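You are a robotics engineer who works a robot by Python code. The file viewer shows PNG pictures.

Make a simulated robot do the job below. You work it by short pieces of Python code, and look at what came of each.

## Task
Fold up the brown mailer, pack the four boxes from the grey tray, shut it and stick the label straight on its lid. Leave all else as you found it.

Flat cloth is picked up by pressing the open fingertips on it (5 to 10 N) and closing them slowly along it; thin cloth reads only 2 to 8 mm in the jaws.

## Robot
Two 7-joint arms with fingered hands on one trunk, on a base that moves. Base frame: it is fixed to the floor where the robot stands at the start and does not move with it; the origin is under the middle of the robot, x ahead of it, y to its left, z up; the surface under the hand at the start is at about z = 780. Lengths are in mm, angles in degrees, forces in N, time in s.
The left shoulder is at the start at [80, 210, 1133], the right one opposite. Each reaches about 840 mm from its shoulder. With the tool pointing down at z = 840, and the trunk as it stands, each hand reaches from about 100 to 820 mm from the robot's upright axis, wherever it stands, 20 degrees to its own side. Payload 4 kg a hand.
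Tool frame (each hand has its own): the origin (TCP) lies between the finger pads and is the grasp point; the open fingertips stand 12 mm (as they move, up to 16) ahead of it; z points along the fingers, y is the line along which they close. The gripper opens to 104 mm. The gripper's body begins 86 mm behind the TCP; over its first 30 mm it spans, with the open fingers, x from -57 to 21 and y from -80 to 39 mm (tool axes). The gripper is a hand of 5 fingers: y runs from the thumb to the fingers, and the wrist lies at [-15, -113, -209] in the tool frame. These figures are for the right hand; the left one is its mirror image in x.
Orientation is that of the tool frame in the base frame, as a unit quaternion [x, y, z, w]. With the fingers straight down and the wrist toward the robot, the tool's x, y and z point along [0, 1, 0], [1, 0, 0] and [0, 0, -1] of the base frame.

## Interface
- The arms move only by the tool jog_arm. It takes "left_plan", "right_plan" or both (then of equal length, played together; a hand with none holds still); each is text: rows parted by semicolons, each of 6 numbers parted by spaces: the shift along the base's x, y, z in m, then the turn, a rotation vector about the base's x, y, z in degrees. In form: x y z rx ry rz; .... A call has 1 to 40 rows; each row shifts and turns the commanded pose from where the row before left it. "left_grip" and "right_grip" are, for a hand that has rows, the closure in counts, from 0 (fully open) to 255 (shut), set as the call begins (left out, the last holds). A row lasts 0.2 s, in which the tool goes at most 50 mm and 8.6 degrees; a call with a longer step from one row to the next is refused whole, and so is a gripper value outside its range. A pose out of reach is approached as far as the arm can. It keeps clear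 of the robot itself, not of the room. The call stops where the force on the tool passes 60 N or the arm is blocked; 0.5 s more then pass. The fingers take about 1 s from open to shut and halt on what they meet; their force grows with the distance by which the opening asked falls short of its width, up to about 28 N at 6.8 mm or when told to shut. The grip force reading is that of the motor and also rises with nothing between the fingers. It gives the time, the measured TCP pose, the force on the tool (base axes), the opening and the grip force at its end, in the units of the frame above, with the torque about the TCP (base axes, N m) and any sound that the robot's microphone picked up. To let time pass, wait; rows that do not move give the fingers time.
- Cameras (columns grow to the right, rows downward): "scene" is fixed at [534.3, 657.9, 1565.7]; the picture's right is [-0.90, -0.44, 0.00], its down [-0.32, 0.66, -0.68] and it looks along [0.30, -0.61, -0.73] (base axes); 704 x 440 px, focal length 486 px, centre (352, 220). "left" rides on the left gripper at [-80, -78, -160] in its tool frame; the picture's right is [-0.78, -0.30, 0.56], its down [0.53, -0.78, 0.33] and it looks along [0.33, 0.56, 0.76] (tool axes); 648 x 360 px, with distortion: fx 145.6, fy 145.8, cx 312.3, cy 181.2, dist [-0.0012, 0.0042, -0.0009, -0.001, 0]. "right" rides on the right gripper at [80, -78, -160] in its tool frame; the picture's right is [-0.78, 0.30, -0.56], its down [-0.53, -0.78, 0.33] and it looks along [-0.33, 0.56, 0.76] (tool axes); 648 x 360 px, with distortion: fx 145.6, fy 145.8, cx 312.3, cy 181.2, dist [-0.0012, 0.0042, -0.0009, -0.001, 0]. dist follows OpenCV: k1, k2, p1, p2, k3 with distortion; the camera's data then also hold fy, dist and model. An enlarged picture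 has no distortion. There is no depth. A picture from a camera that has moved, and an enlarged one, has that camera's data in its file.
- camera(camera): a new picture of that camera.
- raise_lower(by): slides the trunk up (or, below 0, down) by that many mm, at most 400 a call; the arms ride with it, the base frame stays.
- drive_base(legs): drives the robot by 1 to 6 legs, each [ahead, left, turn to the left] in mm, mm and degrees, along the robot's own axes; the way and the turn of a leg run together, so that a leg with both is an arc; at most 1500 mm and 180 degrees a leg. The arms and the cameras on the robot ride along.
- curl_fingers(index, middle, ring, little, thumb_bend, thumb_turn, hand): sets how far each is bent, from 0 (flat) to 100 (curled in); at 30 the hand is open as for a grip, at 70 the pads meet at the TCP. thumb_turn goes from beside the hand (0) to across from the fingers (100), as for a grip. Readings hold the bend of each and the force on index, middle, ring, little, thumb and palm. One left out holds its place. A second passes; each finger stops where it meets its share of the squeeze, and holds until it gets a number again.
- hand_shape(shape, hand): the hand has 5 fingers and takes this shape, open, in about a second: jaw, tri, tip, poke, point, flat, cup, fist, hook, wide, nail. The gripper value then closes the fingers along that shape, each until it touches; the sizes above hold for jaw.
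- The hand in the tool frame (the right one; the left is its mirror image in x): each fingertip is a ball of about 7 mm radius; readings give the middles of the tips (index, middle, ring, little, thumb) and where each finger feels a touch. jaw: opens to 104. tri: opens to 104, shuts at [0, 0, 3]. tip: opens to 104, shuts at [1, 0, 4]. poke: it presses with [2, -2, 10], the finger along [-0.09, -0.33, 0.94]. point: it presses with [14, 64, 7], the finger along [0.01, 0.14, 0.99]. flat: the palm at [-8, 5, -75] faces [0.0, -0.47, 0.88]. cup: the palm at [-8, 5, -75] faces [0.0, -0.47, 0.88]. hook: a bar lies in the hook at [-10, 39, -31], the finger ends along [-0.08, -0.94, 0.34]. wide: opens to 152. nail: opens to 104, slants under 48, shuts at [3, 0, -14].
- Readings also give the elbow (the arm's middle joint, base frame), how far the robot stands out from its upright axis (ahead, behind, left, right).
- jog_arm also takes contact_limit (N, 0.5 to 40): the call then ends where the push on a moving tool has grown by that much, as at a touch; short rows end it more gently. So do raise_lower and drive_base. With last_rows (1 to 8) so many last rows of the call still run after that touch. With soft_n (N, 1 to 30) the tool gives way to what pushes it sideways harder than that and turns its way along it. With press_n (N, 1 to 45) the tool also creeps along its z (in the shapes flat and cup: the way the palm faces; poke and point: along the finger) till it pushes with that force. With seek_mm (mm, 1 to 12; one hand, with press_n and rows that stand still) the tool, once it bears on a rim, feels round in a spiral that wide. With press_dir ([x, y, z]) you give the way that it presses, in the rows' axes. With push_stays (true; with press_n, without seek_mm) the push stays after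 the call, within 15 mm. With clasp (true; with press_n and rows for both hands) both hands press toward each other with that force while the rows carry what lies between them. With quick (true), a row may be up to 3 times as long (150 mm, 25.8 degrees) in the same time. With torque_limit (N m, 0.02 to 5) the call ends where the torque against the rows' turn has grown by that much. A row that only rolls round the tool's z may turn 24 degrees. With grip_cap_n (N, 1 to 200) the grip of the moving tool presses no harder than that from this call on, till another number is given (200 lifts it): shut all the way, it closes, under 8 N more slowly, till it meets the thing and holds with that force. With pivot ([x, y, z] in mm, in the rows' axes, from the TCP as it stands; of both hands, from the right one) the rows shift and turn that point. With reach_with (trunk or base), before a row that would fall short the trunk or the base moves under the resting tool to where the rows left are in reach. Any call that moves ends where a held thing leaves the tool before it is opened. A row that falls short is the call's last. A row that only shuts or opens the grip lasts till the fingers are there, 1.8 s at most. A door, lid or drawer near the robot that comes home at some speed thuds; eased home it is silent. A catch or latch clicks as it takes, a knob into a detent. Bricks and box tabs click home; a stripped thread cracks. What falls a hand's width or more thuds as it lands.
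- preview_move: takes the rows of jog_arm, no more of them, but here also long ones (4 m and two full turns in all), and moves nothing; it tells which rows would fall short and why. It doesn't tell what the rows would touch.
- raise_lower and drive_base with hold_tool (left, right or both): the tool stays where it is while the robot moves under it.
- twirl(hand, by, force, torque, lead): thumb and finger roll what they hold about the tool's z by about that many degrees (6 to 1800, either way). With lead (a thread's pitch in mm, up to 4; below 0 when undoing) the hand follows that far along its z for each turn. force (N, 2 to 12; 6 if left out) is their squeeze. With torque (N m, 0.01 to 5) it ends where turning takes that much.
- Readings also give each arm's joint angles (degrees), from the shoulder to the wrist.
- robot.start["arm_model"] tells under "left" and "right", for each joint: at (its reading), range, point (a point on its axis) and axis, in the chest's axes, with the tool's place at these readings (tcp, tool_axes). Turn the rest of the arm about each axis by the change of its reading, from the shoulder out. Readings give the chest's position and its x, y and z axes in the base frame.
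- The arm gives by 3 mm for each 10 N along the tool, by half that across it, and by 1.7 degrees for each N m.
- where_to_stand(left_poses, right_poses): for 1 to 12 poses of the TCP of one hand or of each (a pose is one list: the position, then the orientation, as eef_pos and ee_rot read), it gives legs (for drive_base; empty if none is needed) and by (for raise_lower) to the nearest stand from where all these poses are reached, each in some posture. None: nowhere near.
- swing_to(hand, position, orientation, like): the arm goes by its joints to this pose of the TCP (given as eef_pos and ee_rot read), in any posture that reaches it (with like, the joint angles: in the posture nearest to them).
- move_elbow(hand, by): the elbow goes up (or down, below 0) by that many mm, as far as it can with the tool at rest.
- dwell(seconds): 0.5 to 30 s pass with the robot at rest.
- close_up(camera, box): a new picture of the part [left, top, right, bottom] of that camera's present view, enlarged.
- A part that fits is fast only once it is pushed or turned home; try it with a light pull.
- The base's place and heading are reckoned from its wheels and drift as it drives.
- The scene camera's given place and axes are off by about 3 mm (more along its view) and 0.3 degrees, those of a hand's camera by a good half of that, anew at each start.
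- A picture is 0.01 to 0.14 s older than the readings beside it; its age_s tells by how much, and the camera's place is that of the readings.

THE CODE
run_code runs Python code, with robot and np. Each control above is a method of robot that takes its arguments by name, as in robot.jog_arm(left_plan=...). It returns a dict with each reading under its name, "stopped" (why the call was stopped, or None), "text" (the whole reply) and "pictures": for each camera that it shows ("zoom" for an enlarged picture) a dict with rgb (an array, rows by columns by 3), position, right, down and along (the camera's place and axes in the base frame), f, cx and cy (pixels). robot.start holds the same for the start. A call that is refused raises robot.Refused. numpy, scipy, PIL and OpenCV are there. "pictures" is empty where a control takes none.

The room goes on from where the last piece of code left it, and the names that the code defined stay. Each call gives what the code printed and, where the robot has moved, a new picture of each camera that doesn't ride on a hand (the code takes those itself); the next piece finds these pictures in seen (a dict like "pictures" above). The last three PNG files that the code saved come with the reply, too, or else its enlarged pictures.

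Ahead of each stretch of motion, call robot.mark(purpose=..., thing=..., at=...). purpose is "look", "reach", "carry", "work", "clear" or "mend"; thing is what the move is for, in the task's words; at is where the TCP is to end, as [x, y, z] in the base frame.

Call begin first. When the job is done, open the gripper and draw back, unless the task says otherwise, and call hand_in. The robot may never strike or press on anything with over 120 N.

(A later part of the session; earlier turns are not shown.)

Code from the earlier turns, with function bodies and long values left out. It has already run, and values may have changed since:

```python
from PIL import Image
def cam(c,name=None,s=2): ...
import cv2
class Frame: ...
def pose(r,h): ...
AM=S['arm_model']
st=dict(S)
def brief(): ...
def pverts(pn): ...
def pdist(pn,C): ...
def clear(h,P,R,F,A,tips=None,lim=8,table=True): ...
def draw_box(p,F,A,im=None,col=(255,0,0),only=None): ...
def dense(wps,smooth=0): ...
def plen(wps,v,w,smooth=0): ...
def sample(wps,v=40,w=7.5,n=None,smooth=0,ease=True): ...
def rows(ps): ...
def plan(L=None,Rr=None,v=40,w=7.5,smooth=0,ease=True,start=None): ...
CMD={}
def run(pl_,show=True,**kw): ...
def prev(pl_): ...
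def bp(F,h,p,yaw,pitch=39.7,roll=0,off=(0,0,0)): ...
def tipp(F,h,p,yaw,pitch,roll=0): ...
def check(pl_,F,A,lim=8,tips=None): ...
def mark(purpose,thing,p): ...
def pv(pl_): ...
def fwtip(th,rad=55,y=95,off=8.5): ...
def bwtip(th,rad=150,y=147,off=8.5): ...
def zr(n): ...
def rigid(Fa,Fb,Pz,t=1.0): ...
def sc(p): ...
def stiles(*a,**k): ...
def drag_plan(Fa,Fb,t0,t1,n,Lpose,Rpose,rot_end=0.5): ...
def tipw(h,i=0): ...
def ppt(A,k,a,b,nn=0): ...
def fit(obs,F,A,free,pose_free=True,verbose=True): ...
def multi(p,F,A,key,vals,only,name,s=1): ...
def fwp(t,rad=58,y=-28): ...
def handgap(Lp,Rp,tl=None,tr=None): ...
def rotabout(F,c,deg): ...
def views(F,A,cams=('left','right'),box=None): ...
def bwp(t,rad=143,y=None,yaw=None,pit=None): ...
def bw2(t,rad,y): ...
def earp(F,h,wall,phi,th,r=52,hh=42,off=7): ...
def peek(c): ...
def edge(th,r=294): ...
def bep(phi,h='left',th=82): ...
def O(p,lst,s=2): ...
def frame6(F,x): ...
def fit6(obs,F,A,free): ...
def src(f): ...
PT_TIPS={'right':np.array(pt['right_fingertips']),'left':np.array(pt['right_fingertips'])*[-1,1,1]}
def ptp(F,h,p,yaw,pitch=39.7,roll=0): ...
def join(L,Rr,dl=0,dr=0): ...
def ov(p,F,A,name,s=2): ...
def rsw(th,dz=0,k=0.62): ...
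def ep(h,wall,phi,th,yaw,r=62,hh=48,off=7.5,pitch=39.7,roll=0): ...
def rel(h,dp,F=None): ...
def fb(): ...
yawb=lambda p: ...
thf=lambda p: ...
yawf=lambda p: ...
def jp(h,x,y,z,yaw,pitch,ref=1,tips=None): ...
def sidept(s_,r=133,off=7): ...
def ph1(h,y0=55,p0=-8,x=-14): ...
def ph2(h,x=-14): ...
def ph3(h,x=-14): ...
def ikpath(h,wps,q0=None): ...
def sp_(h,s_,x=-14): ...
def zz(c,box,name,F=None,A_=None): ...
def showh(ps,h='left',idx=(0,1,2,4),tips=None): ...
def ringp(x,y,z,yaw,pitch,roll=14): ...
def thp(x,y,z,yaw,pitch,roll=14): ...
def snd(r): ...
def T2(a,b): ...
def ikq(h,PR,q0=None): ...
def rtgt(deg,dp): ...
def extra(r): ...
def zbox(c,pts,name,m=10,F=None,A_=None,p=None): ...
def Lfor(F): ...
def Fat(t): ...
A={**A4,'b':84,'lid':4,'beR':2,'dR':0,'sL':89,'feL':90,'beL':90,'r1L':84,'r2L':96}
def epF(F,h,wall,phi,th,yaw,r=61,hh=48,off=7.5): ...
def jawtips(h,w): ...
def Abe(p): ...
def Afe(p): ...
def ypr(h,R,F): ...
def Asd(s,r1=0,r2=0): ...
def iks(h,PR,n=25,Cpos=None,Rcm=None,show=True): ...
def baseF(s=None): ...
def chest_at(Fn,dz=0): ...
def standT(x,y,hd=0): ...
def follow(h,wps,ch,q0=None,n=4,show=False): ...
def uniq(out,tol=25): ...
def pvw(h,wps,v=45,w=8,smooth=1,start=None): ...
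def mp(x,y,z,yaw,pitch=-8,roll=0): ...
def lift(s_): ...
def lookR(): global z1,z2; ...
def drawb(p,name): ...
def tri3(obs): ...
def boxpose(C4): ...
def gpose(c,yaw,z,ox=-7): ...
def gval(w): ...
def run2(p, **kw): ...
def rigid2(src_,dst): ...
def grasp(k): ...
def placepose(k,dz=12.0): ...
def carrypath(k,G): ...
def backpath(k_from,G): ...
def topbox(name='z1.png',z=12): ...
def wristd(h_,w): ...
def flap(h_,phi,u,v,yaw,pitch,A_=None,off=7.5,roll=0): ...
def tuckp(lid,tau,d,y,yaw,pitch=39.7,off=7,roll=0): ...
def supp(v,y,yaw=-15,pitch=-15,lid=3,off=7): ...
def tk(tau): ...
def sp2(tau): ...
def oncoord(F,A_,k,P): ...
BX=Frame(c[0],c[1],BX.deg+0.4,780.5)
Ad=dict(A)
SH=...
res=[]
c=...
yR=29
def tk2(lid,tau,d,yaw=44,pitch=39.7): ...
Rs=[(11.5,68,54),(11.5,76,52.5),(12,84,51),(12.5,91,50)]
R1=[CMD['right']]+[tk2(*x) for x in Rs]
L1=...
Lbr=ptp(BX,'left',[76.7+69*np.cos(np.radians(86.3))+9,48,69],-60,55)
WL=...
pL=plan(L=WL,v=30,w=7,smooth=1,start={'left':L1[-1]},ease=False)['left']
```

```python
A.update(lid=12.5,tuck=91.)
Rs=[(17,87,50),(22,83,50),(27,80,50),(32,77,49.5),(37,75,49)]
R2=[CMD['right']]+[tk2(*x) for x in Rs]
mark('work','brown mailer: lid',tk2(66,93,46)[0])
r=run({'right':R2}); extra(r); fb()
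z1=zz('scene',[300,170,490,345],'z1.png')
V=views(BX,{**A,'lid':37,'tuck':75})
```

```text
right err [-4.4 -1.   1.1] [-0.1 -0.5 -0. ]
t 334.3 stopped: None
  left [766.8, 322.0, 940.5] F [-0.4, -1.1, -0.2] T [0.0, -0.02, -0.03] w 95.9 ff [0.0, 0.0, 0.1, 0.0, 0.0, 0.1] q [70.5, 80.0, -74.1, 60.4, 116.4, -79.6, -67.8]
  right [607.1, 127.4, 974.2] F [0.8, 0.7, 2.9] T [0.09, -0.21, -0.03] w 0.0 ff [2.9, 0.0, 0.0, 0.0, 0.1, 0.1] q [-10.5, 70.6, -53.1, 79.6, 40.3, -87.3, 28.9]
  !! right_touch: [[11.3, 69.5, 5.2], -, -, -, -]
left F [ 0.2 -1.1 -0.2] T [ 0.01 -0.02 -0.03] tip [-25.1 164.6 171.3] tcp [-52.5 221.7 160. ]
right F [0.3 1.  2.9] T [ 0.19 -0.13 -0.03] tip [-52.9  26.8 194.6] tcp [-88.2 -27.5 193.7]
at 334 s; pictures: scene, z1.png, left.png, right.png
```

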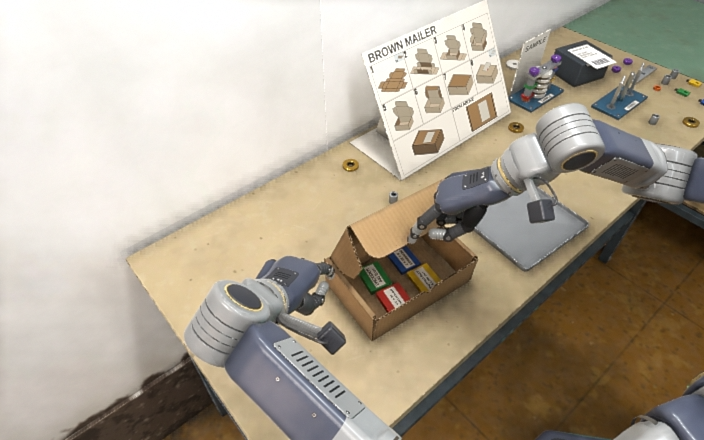

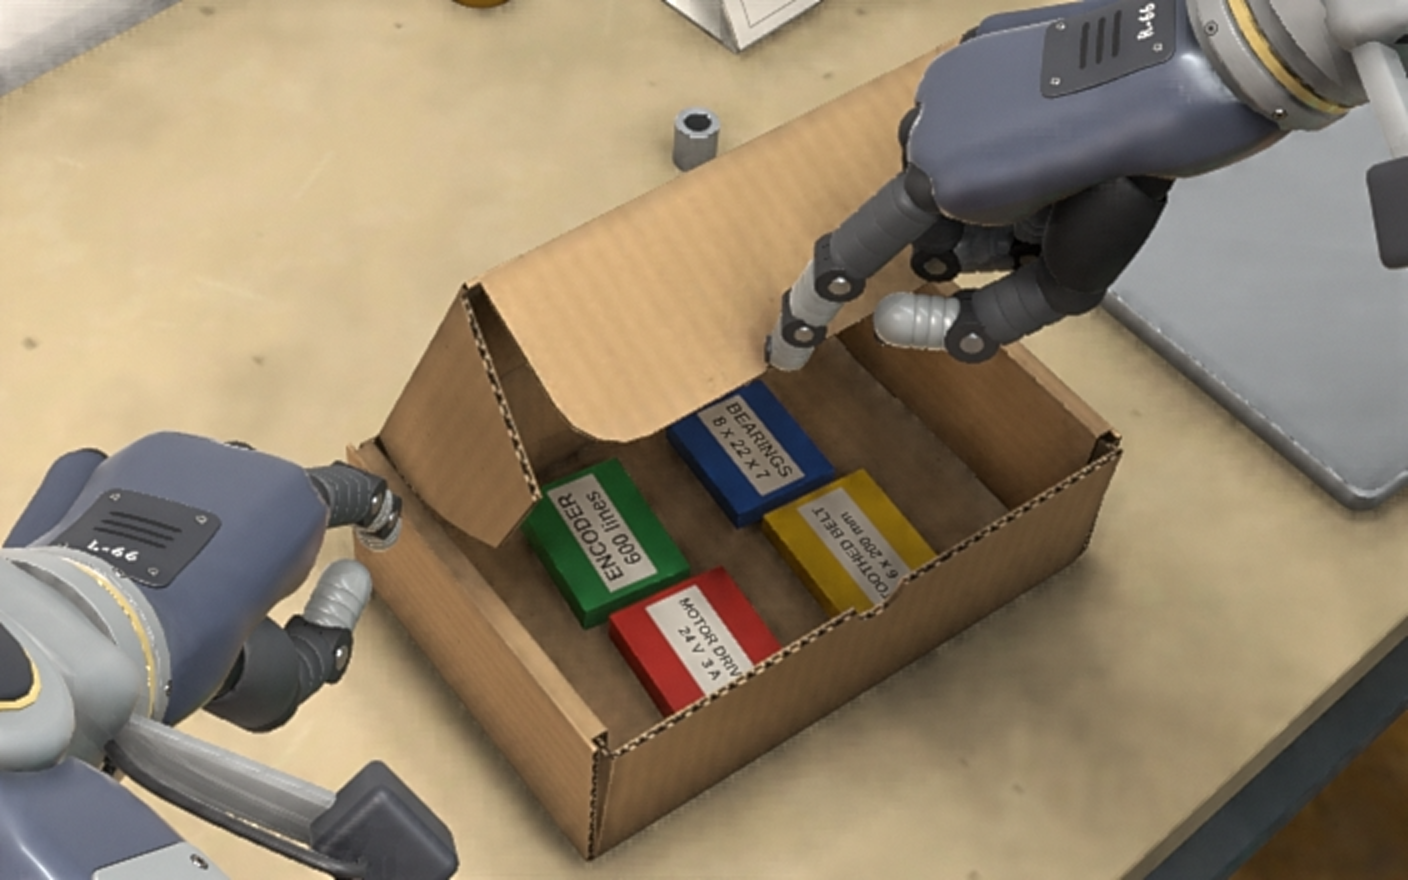

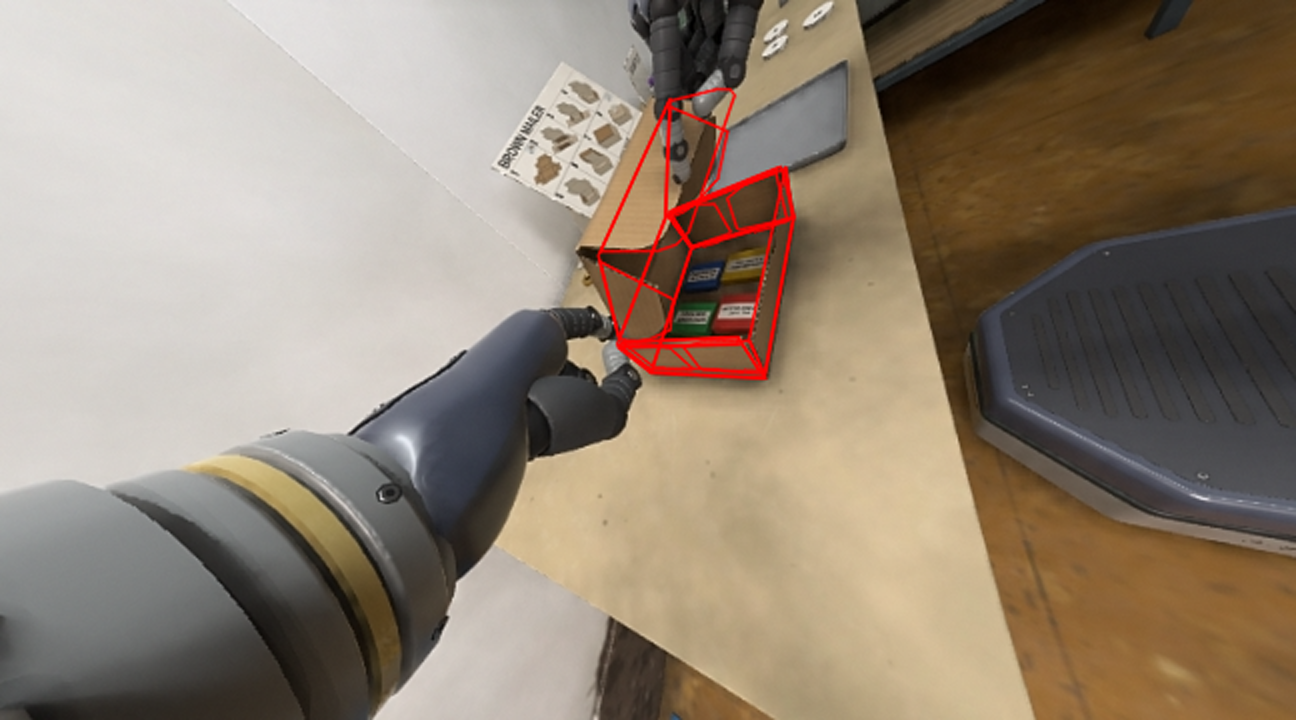

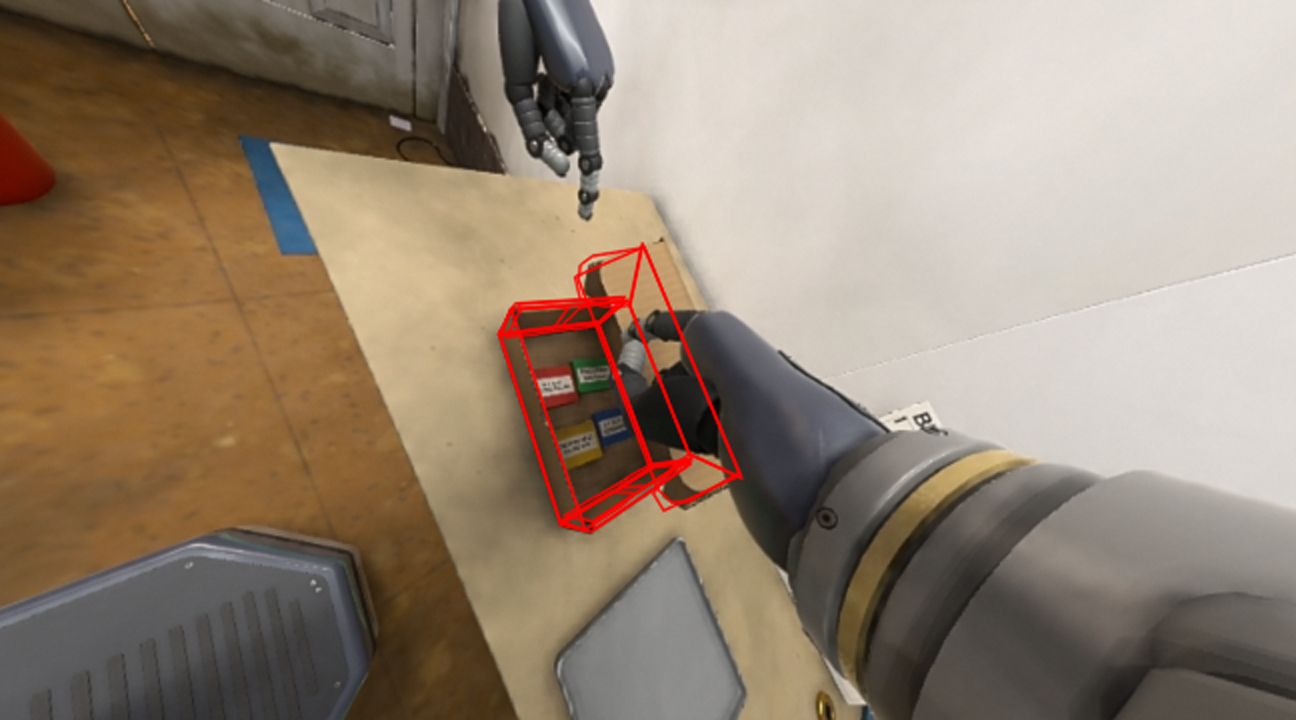

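```python
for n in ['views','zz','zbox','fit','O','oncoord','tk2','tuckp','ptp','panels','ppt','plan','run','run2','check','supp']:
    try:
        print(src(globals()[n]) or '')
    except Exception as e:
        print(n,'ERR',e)
print(A); print(BX.__dict__)
brief()
```

```text
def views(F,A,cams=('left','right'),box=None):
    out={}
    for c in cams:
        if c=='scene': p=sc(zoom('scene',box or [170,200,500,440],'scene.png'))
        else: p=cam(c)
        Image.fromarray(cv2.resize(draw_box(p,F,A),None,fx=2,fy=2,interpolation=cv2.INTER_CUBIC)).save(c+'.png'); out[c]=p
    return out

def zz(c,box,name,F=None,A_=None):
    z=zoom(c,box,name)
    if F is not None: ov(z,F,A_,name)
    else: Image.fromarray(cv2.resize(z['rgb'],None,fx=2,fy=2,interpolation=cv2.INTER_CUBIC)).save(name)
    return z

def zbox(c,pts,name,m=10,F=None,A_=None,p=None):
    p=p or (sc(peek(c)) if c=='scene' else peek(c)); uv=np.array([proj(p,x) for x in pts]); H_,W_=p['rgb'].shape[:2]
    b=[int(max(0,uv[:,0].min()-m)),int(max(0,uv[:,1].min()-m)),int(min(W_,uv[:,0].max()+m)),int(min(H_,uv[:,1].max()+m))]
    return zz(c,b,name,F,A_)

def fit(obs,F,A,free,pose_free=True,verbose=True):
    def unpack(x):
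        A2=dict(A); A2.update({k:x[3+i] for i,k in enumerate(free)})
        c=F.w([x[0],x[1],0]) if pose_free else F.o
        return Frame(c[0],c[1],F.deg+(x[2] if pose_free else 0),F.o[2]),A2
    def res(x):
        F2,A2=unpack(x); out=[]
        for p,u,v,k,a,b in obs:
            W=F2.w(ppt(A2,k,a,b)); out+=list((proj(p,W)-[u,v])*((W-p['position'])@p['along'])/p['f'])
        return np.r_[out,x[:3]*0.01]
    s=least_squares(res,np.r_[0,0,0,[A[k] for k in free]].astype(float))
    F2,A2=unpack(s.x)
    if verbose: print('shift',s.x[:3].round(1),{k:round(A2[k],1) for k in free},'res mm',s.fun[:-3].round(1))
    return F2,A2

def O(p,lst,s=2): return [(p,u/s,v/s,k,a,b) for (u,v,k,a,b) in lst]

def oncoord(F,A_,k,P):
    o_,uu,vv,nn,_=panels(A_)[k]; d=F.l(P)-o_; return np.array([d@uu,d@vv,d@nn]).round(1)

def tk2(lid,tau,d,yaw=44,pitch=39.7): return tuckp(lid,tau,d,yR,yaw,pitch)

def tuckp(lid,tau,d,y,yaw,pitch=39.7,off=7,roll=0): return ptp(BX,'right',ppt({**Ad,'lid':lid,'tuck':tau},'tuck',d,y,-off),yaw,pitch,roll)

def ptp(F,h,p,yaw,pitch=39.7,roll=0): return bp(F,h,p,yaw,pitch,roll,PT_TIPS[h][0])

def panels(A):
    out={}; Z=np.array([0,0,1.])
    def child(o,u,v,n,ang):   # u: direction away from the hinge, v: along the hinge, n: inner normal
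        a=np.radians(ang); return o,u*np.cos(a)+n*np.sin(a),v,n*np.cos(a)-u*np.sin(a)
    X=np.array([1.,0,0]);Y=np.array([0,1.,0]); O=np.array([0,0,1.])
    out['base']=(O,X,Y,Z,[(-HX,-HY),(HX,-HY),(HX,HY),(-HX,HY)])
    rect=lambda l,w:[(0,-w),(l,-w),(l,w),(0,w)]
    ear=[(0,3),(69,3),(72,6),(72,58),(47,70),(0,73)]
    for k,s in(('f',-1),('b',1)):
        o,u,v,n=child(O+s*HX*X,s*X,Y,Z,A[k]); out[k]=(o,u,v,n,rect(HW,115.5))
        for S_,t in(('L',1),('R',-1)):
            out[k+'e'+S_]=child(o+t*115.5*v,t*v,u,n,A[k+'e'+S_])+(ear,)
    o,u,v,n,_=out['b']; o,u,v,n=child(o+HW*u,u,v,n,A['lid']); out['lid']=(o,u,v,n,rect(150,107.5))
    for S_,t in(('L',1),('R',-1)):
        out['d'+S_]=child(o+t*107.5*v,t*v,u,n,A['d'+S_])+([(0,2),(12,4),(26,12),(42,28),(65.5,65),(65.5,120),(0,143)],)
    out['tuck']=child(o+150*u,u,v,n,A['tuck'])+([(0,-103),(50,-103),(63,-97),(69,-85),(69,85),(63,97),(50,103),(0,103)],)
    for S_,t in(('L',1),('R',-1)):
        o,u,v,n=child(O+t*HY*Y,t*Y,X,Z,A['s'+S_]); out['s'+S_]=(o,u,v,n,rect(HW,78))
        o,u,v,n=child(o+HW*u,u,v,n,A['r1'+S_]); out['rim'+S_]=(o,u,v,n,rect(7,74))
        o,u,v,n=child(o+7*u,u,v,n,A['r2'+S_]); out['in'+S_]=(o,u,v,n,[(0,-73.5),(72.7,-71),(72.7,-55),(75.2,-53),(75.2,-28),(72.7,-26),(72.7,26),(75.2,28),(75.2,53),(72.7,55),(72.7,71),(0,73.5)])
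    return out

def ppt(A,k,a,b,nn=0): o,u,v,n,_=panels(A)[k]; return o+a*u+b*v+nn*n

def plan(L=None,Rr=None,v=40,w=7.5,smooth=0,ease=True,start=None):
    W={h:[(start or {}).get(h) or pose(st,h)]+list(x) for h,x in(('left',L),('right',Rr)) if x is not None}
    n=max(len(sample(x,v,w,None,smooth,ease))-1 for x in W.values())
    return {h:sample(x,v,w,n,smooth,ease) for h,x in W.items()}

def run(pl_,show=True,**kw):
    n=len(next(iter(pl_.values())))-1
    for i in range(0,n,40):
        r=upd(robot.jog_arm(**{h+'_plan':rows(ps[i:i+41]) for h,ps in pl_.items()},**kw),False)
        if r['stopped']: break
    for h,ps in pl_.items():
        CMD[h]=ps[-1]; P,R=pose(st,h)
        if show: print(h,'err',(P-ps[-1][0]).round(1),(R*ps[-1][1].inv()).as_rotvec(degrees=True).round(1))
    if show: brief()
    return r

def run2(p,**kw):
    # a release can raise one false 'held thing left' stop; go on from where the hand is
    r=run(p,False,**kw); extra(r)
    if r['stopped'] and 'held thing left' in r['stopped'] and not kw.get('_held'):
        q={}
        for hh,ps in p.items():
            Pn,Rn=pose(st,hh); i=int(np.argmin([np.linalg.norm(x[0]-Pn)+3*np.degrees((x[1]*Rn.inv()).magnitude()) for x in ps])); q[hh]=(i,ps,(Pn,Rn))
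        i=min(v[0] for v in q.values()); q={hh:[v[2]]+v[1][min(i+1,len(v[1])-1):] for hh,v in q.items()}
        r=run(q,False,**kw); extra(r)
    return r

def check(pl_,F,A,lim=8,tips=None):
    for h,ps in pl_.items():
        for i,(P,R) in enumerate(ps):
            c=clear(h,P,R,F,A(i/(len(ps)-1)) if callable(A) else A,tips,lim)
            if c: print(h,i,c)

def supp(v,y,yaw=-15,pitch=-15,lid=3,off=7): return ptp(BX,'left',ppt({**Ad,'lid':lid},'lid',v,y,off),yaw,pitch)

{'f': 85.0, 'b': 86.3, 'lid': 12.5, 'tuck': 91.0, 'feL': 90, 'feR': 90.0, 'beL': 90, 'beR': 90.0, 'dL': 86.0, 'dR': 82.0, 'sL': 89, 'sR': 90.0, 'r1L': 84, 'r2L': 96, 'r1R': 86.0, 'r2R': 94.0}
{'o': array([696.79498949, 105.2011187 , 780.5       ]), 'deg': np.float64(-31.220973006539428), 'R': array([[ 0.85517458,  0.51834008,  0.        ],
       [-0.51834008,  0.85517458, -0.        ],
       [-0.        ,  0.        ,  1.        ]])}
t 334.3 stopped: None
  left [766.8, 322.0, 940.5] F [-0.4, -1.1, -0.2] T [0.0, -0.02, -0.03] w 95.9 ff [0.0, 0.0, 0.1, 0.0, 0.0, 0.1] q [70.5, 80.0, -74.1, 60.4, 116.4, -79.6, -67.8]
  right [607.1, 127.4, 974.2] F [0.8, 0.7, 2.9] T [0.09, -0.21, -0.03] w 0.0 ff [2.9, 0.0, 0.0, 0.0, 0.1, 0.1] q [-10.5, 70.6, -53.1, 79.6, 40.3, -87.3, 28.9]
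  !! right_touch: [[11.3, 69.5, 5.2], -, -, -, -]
at 334 s; pictures: none, as the robot has not moved
```

```python
A2=dict(A); A2.update(lid=28,tuck=88)
ps=zz('scene',[190,190,470,400],'scene.png')
pl_=cam('left'); pr=cam('right')
Image.fromarray(cv2.resize(pl_['rgb'],None,fx=2,fy=2,interpolation=cv2.INTER_CUBIC)).save('left.png')
Image.fromarray(cv2.resize(pr['rgb'],None,fx=2,fy=2,interpolation=cv2.INTER_CUBIC)).save('right.png')
```

```text
at 334 s; pictures: scene.png, left.png, right.png
```

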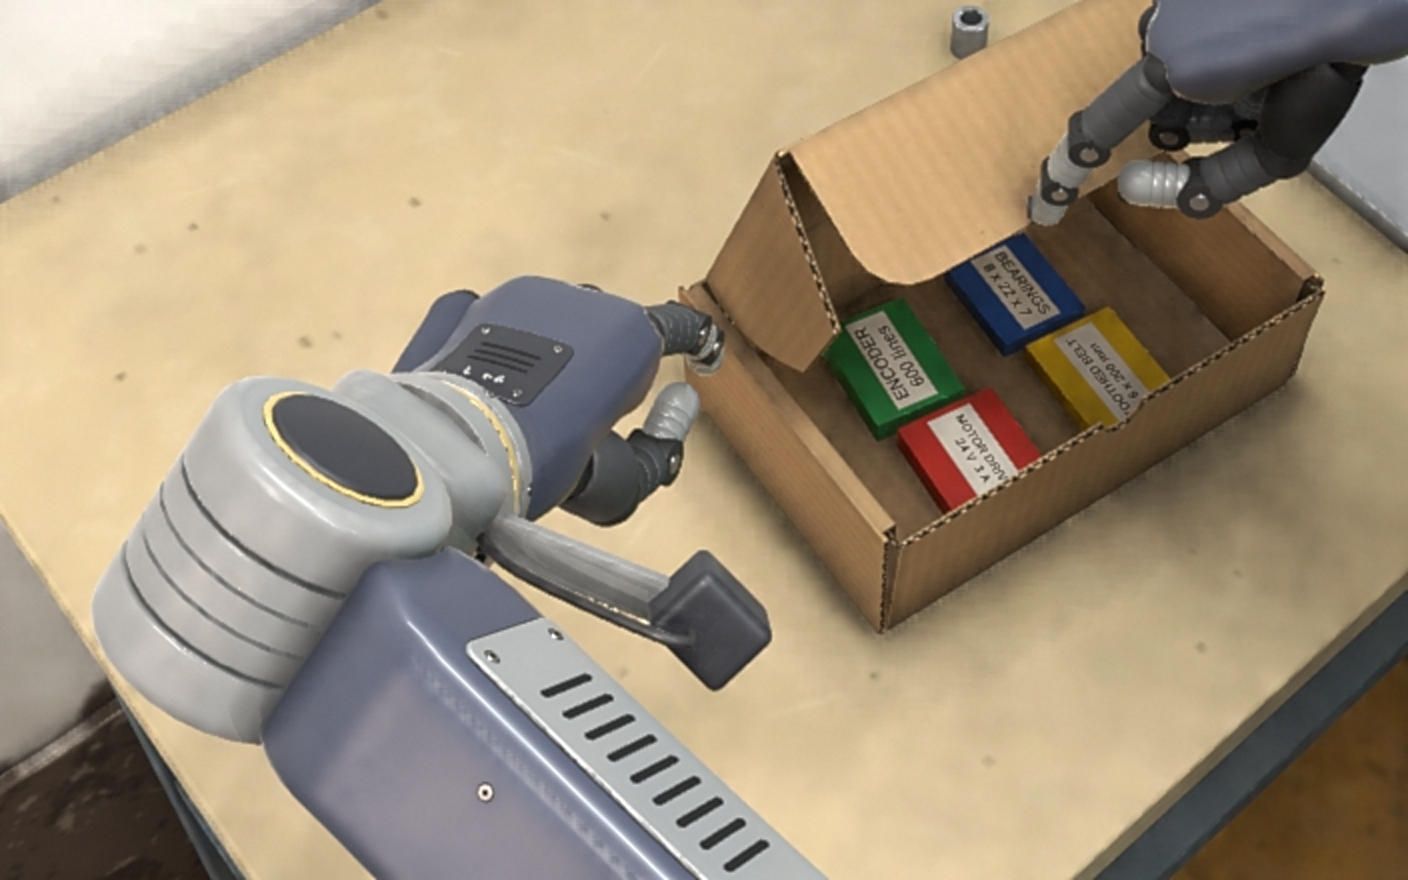

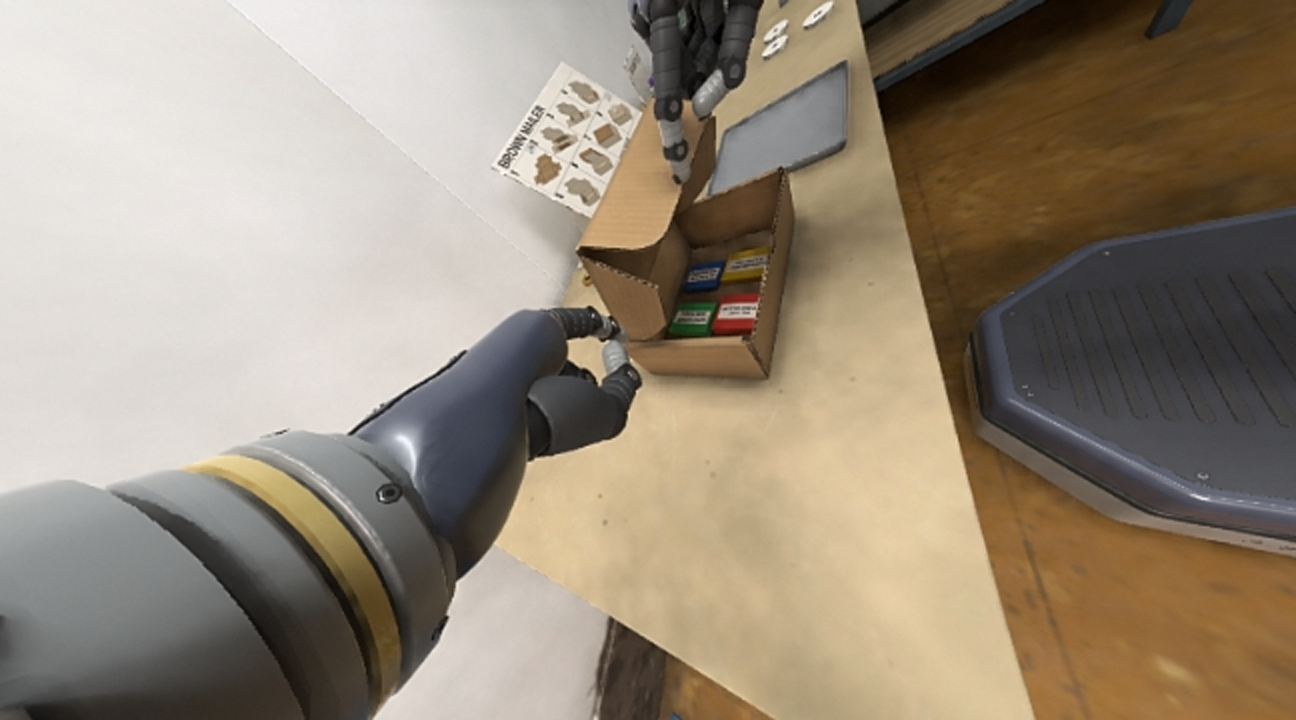

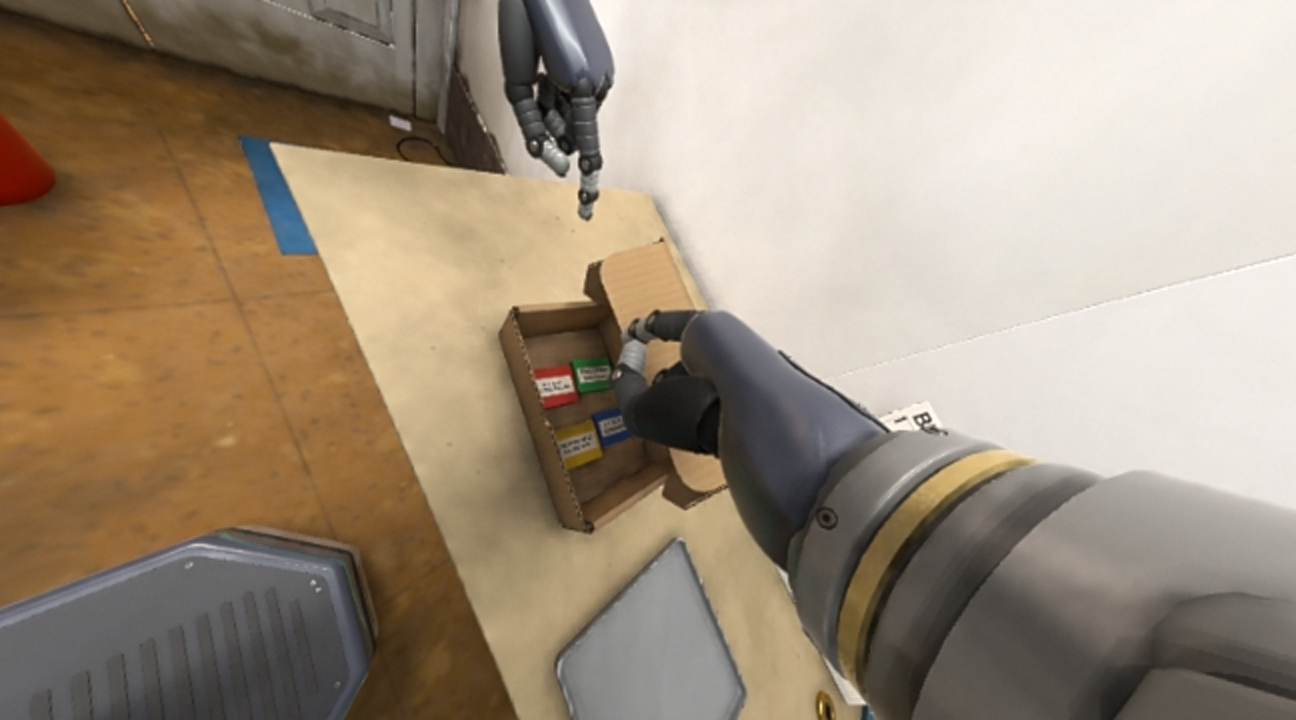

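```python
zr1=zz('right',[295,205,375,275],'r1.png')
zl1=zz('left',[320,45,410,125],'l1.png')
zl2=zz('left',[280,110,400,200],'l2.png')
```

```text
at 334 s; pictures: r1.png, l1.png, l2.png
```

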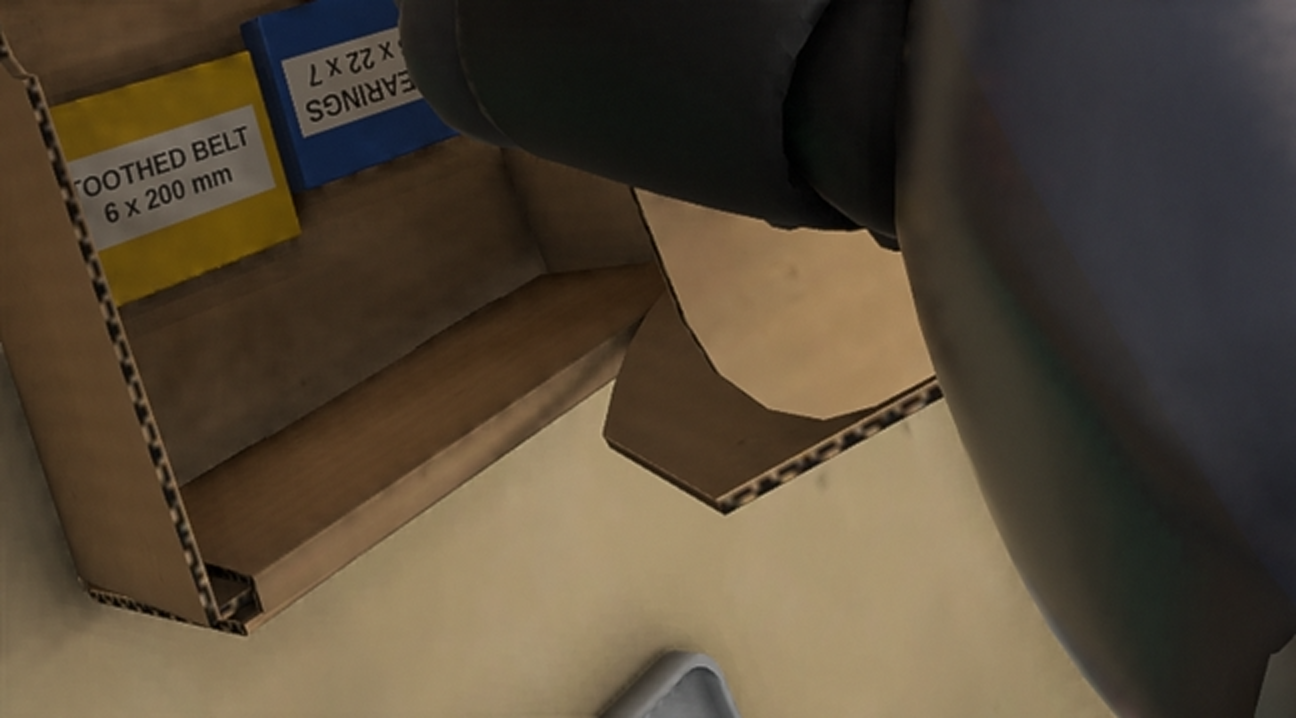

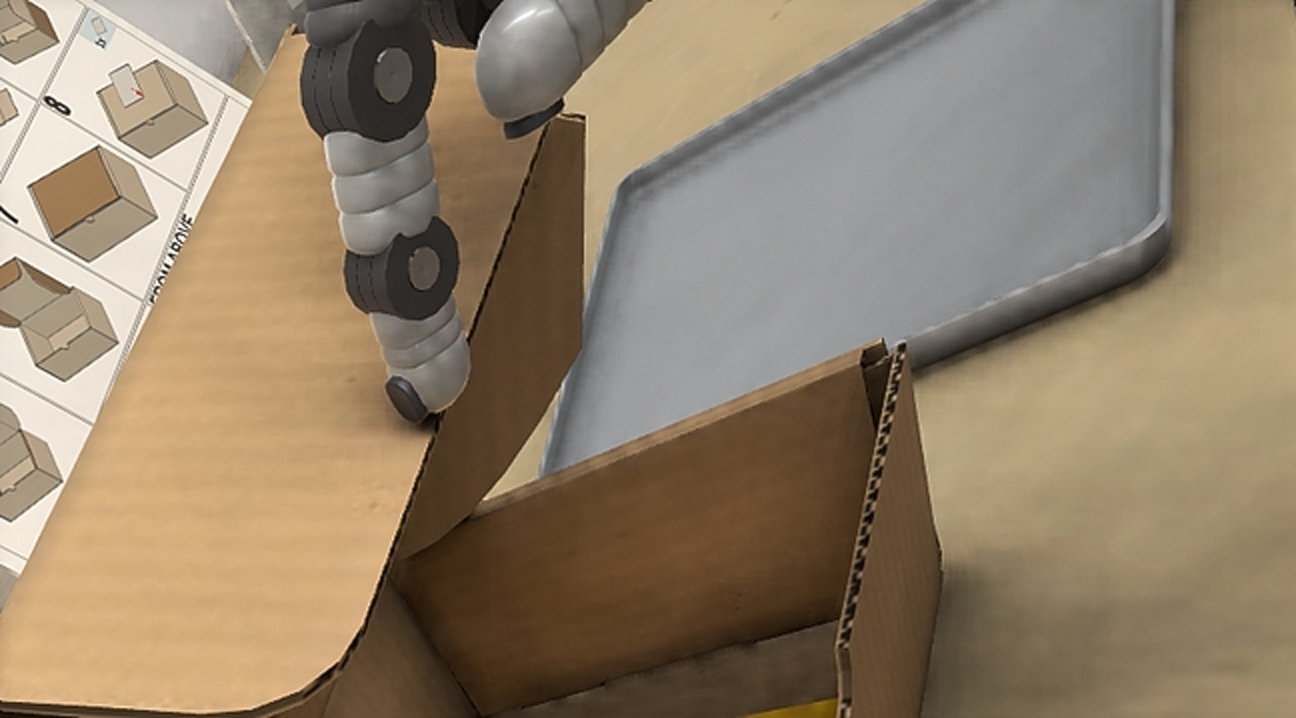

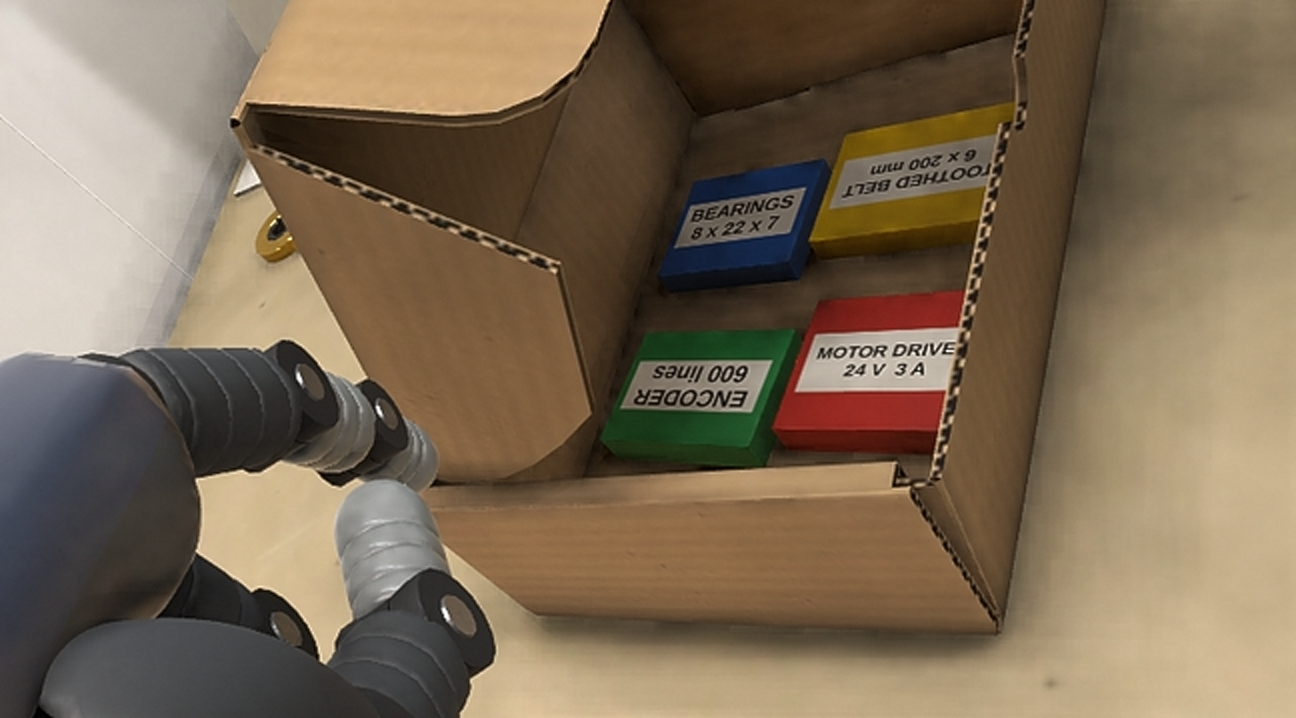

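```python
obs=O(zr1,[(607,438,'dR',65.5,65),(726,512,'dR',65.5,120)])+O(zl1,[(585,117,'dR',65.5,120),(583,348,'dR',65.5,65)])+O(zl2,[(557,263,'dL',65.5,120),(592,408,'dL',65.5,65),(236,122,'lid',150,107.5)])
F2,A3=fit(obs,BX,A2,['lid','dL','dR'],pose_free=False)
for nm,tr in [('dR65',[(zr1,607,438),(zl1,583,348)]),('dR120',[(zr1,726,512),(zl1,585,117)]),('rimR front in',[(zr1,253,574),(zl1,862,352)]),('fwall R top',[(zr1,219,622),(zl1,901,345)])]:
    P=tri3(tr); print(nm,P, BX.l(P[0] if isinstance(P,tuple) else P).round(1))
print(oncoord(BX,A3,'tuck',tipw('right')))
for a,b in [(0,2),(12,4),(26,12),(42,28),(65.5,65),(65.5,120)]:
    print((a,b),ppt(A3,'dR',a,b).round(1),ppt(A3,'dL',a,b).round(1))
print(ppt(A3,'rimR',7,0),ppt(A3,'rimR',0,0))
ov(zr1,BX,A3,'r1.png'); ov(zl1,BX,A3,'l1.png'); ov(zl2,BX,A3,'l2.png')
```

```text
shift [0. 0. 0.] {'lid': np.float64(30.0), 'dL': np.float64(89.6), 'dR': np.float64(77.6)} res mm [ 2.8  1.5 -0.4  1.4 -0.8  4.1 -4.   2.3  0.3  0.5 -2.6 -1.3  1.1  1.4]
dR65 (array([627.05918074,  10.05983806, 889.4871499 ]), [0.6, 0.6]) [ -10.3 -117.5  109. ]
dR120 (array([608.03315524,  20.36090702, 940.17475219]), [0.3, 0.3]) [ -31.9 -118.6  159.7]
rimR front in (array([574.37544839,  49.42157323, 861.13284064]), [0.4, 0.4]) [ -75.8 -111.2   80.6]
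fwall R top (array([565.58612876,  48.26436015, 855.62434947]), [0.6, 0.6]) [ -82.7 -116.7   75.1]
[ 68.6  26.8 -13.4]
(0, 2) [  80.7 -107.5   77.9] [ 80.7 107.5  77.9]
(12, 4) [  69.3 -110.1   74.5] [ 69.  107.6  74.4]
(26, 12) [  53.5 -113.1   75.6] [ 52.9 107.7  75.4]
(42, 28) [  32.4 -116.5   83.1] [ 31.5 107.8  82.6]
(65.5, 65) [  -4.6 -121.5  106.1] [ -6.  108.  105.4]
(65.5, 120) [ -29.  -121.5  155.4] [-30.3 108.  154.7]
[   0.         -112.01705165   76.78829532] [   0.  -119.    76.3]
at 334 s; pictures: r1.png, l1.png, l2.png
```

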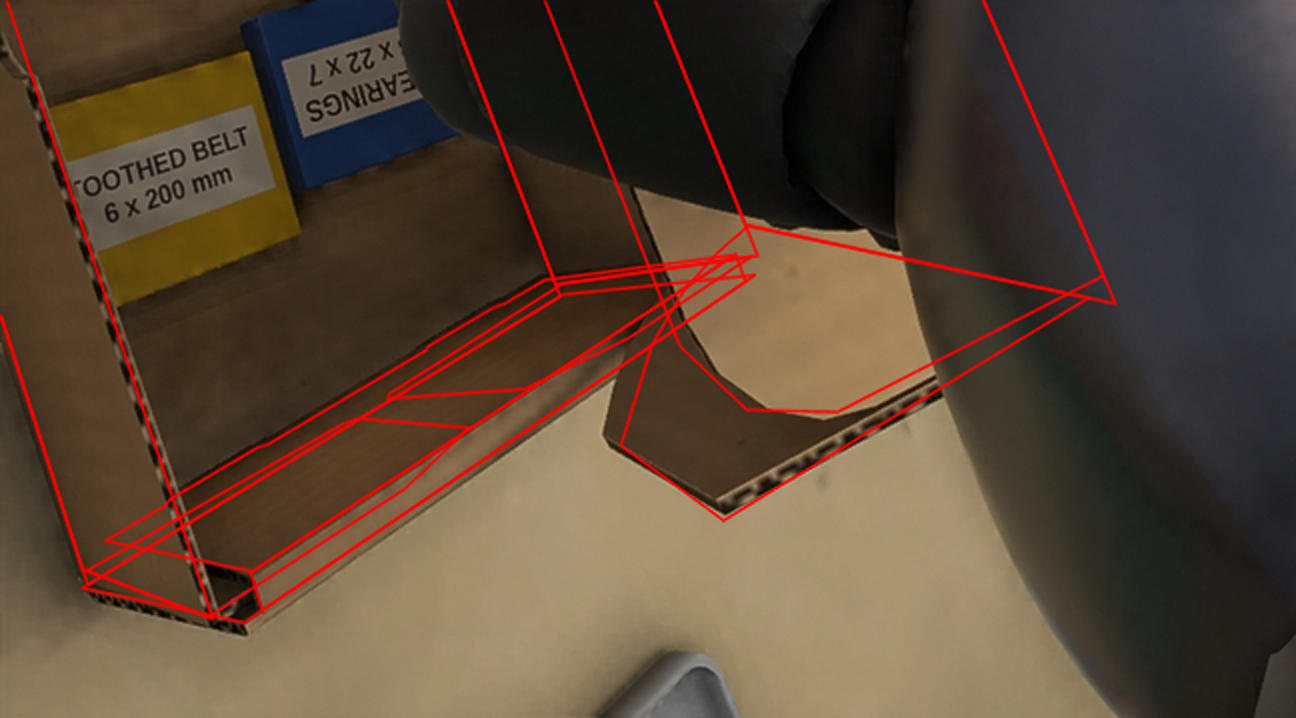

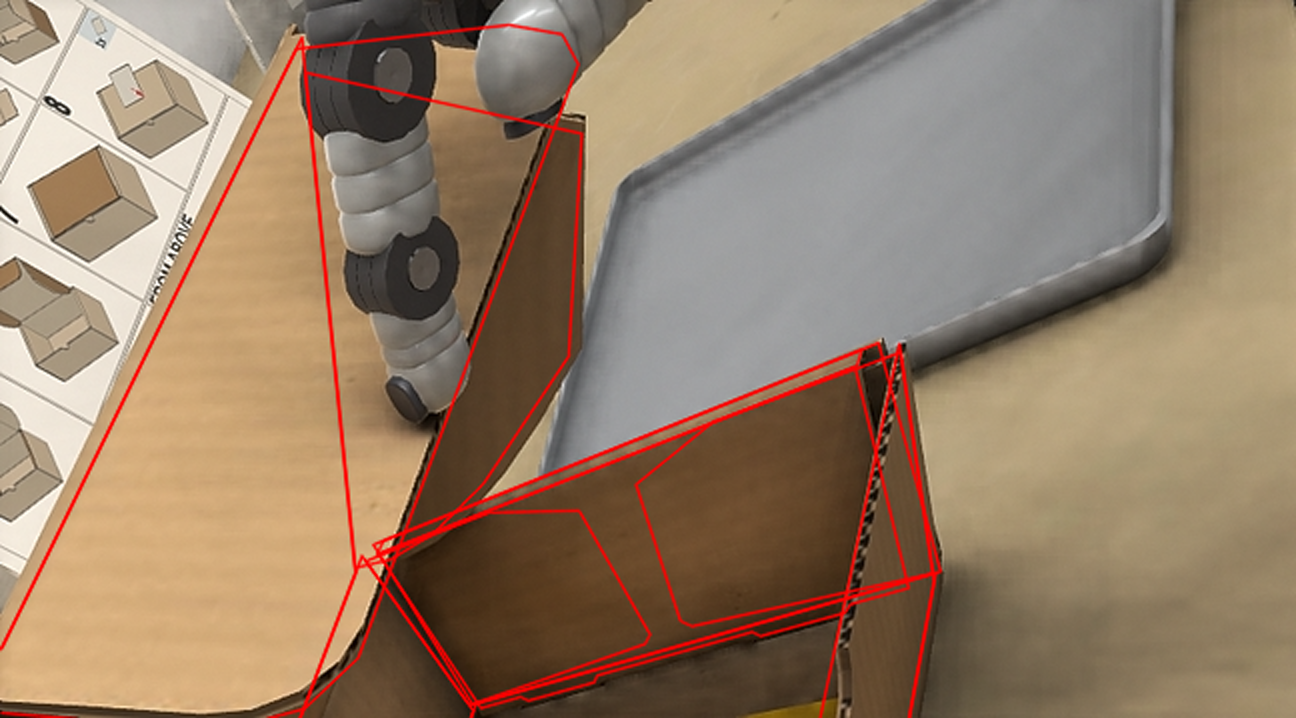

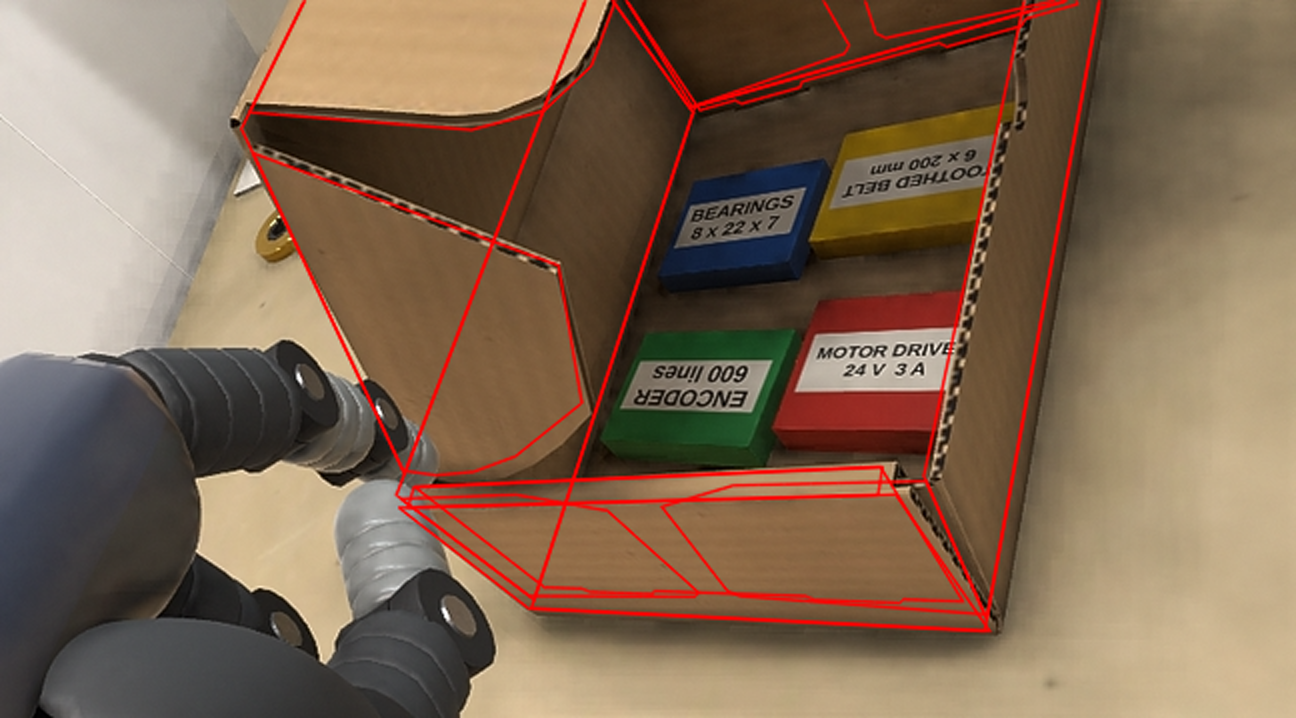

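```python
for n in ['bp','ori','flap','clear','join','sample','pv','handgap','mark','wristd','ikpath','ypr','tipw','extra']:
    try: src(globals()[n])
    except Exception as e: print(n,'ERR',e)
print(PT_TIPS); print(Ad)
for h in('left','right'):
    print(h,[BX.l(tipw(h,i)).round(0).tolist() for i in range(5)], ypr(h,pose(st,h)[1],BX), BX.l(CMD[h][0]).round(1), BX.l(pose(st,h)[0]).round(1))
```

```text
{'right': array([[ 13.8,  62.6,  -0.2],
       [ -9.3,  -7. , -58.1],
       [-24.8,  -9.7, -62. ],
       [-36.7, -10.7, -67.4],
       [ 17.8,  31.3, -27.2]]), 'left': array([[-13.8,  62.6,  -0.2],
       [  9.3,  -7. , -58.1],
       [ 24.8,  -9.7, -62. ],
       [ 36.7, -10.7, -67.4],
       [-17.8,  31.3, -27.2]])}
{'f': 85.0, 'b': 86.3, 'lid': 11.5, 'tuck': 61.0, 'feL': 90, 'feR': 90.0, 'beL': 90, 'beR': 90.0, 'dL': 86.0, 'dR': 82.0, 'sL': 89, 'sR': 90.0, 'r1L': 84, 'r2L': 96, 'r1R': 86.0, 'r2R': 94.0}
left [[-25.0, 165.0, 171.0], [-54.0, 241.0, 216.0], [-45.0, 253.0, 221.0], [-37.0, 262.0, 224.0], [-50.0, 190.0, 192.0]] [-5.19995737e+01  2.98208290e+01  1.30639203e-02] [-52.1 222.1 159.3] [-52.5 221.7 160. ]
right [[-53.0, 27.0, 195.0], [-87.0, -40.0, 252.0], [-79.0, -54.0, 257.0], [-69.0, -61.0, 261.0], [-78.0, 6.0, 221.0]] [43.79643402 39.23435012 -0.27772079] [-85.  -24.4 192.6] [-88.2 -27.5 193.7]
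at 334 s; pictures: none, as the robot has not moved
```

```python
A.update(lid=30,tuck=83,dL=89,dR=80.5); Ad=dict(A)
print(oncoord(BX,A,'tuck',tipw('right')))
def lidp(lid,v,y,yaw,pitch,off=8,roll=0,h='left'): return ptp(BX,h,ppt({**Ad,'lid':lid},'lid',v,y,-off),yaw,pitch,roll)
print(SH)
for yaw,pitch,roll in [(-52,50,0),(-60,50,0),(-70,40,0),(-80,35,0),(-60,60,0),(-70,50,0),(-80,45,0),(-75,45,-20),(-75,45,20)]:
    w=lidp(24,135,85,yaw,pitch,roll=roll)
    print(yaw,pitch,roll,wristd('left',w),clear('left',*w,BX,{**A,'lid':24},PT_TIPS['left'],10))
```

```text
[69.5 26.8 -7.3]
{'left': array([-494.71606132,    1.12526611,  355.56524   ]), 'right': array([-477.72784836, -418.51102419,  355.74324   ])}
-52 50 0 527 {'lid:i3': -0.0, 'lid:i2': 5.4, 'tuck:i3': 4.8, 'tuck:i2': 5.4}
-60 50 0 546 {'lid:i3': -0.0, 'lid:i2': 5.3, 'tuck:i3': 4.8, 'tuck:i2': 5.3}
-70 40 0 569 {'lid:i3': -0.0, 'lid:i2': 4.2, 'lid:t3': 8.4, 'tuck:i3': 3.9, 'tuck:i2': 4.2}
-80 35 0 602 {'lid:i3': -0.0, 'lid:i2': 4.2, 'lid:t3': 8.0, 'tuck:i3': 4.0, 'tuck:i2': 4.2}
-60 60 0 556 {'lid:i3': -0.0, 'lid:i2': 6.5, 'tuck:i3': 5.8, 'tuck:i2': 6.5}
-70 50 0 570 {'lid:i3': -0.0, 'lid:i2': 5.2, 'tuck:i3': 4.7, 'tuck:i2': 5.2}
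-80 45 0 595 {'lid:i3': -0.0, 'lid:i2': 4.8, 'tuck:i3': 4.4, 'tuck:i2': 4.8}
-75 45 -20 564 {'lid:i3': -0.0, 'lid:i2': 1.1, 'lid:t3': 9.8, 'tuck:i3': 1.4, 'tuck:i2': 1.1}
-75 45 20 597 {'lid:i3': -0.0, 'lid:i2': 8.0, 'tuck:i3': 6.6, 'tuck:i2': 8.0}
at 334 s; pictures: none, as the robot has not moved
```

```python
A24={**A,'lid':24,'tuck':48}
Lw=[ptp(BX,'left',[22,150,195],-53,42),ptp(BX,'left',[48,118,207],-55,52),lidp(24,135,85,-55,55)]
pL=plan(L=Lw,v=34,smooth=1)['left']
Rw=[ptp(BX,'right',[-63,16,203],44,39.7),ptp(BX,'right',[-72,-55,192],47,39.7),ptp(BX,'right',[-52,-132,165],52,39.7),flap('right',66,45,88,55,39.7,A24),flap('right',78,45,88,55,39.7,A24)]
pR=plan(Rr=Rw,v=38,smooth=1,start={'right':CMD['right']})['right']
pR2=sample([pR[-1],flap('right',93,45,88,55,39.7,A24)],6,7.5,None,0,False)
pR=pR+pR2[1:]
p=join(pL,pR,0,len(pL)-1)
print(len(pL),len(pR))
check({'left':pL},BX,A,8,PT_TIPS['left']); check({'right':pR},BX,A24,8,PT_TIPS['right'])
print(pv(p)); print(BX.l(pR[-1][0]+pR[-1][1].apply(PT_TIPS['right'][0])))
print([wristd('right',w) for w in pR])
```

```text
7 11
right 0 {'tuck:l1': 4.1, 'tuck:l2': 6.7}
right 8 {'dR:i3': 1.5, 'dR:i2': 3.1}
right 9 {'dR:i1': 3.2, 'dR:i3': -4.5, 'dR:i2': -2.8}
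right 10 {'dR:i1': -2.8, 'dR:i3': -8.3, 'dR:i2': -8.8}
every row is in reach
[   8.51364405 -112.63460348  142.95038476]
[446, 431, 403, 382, 370, 368, 388, 423, 433, 434, 434]
at 334 s; pictures: scene
```

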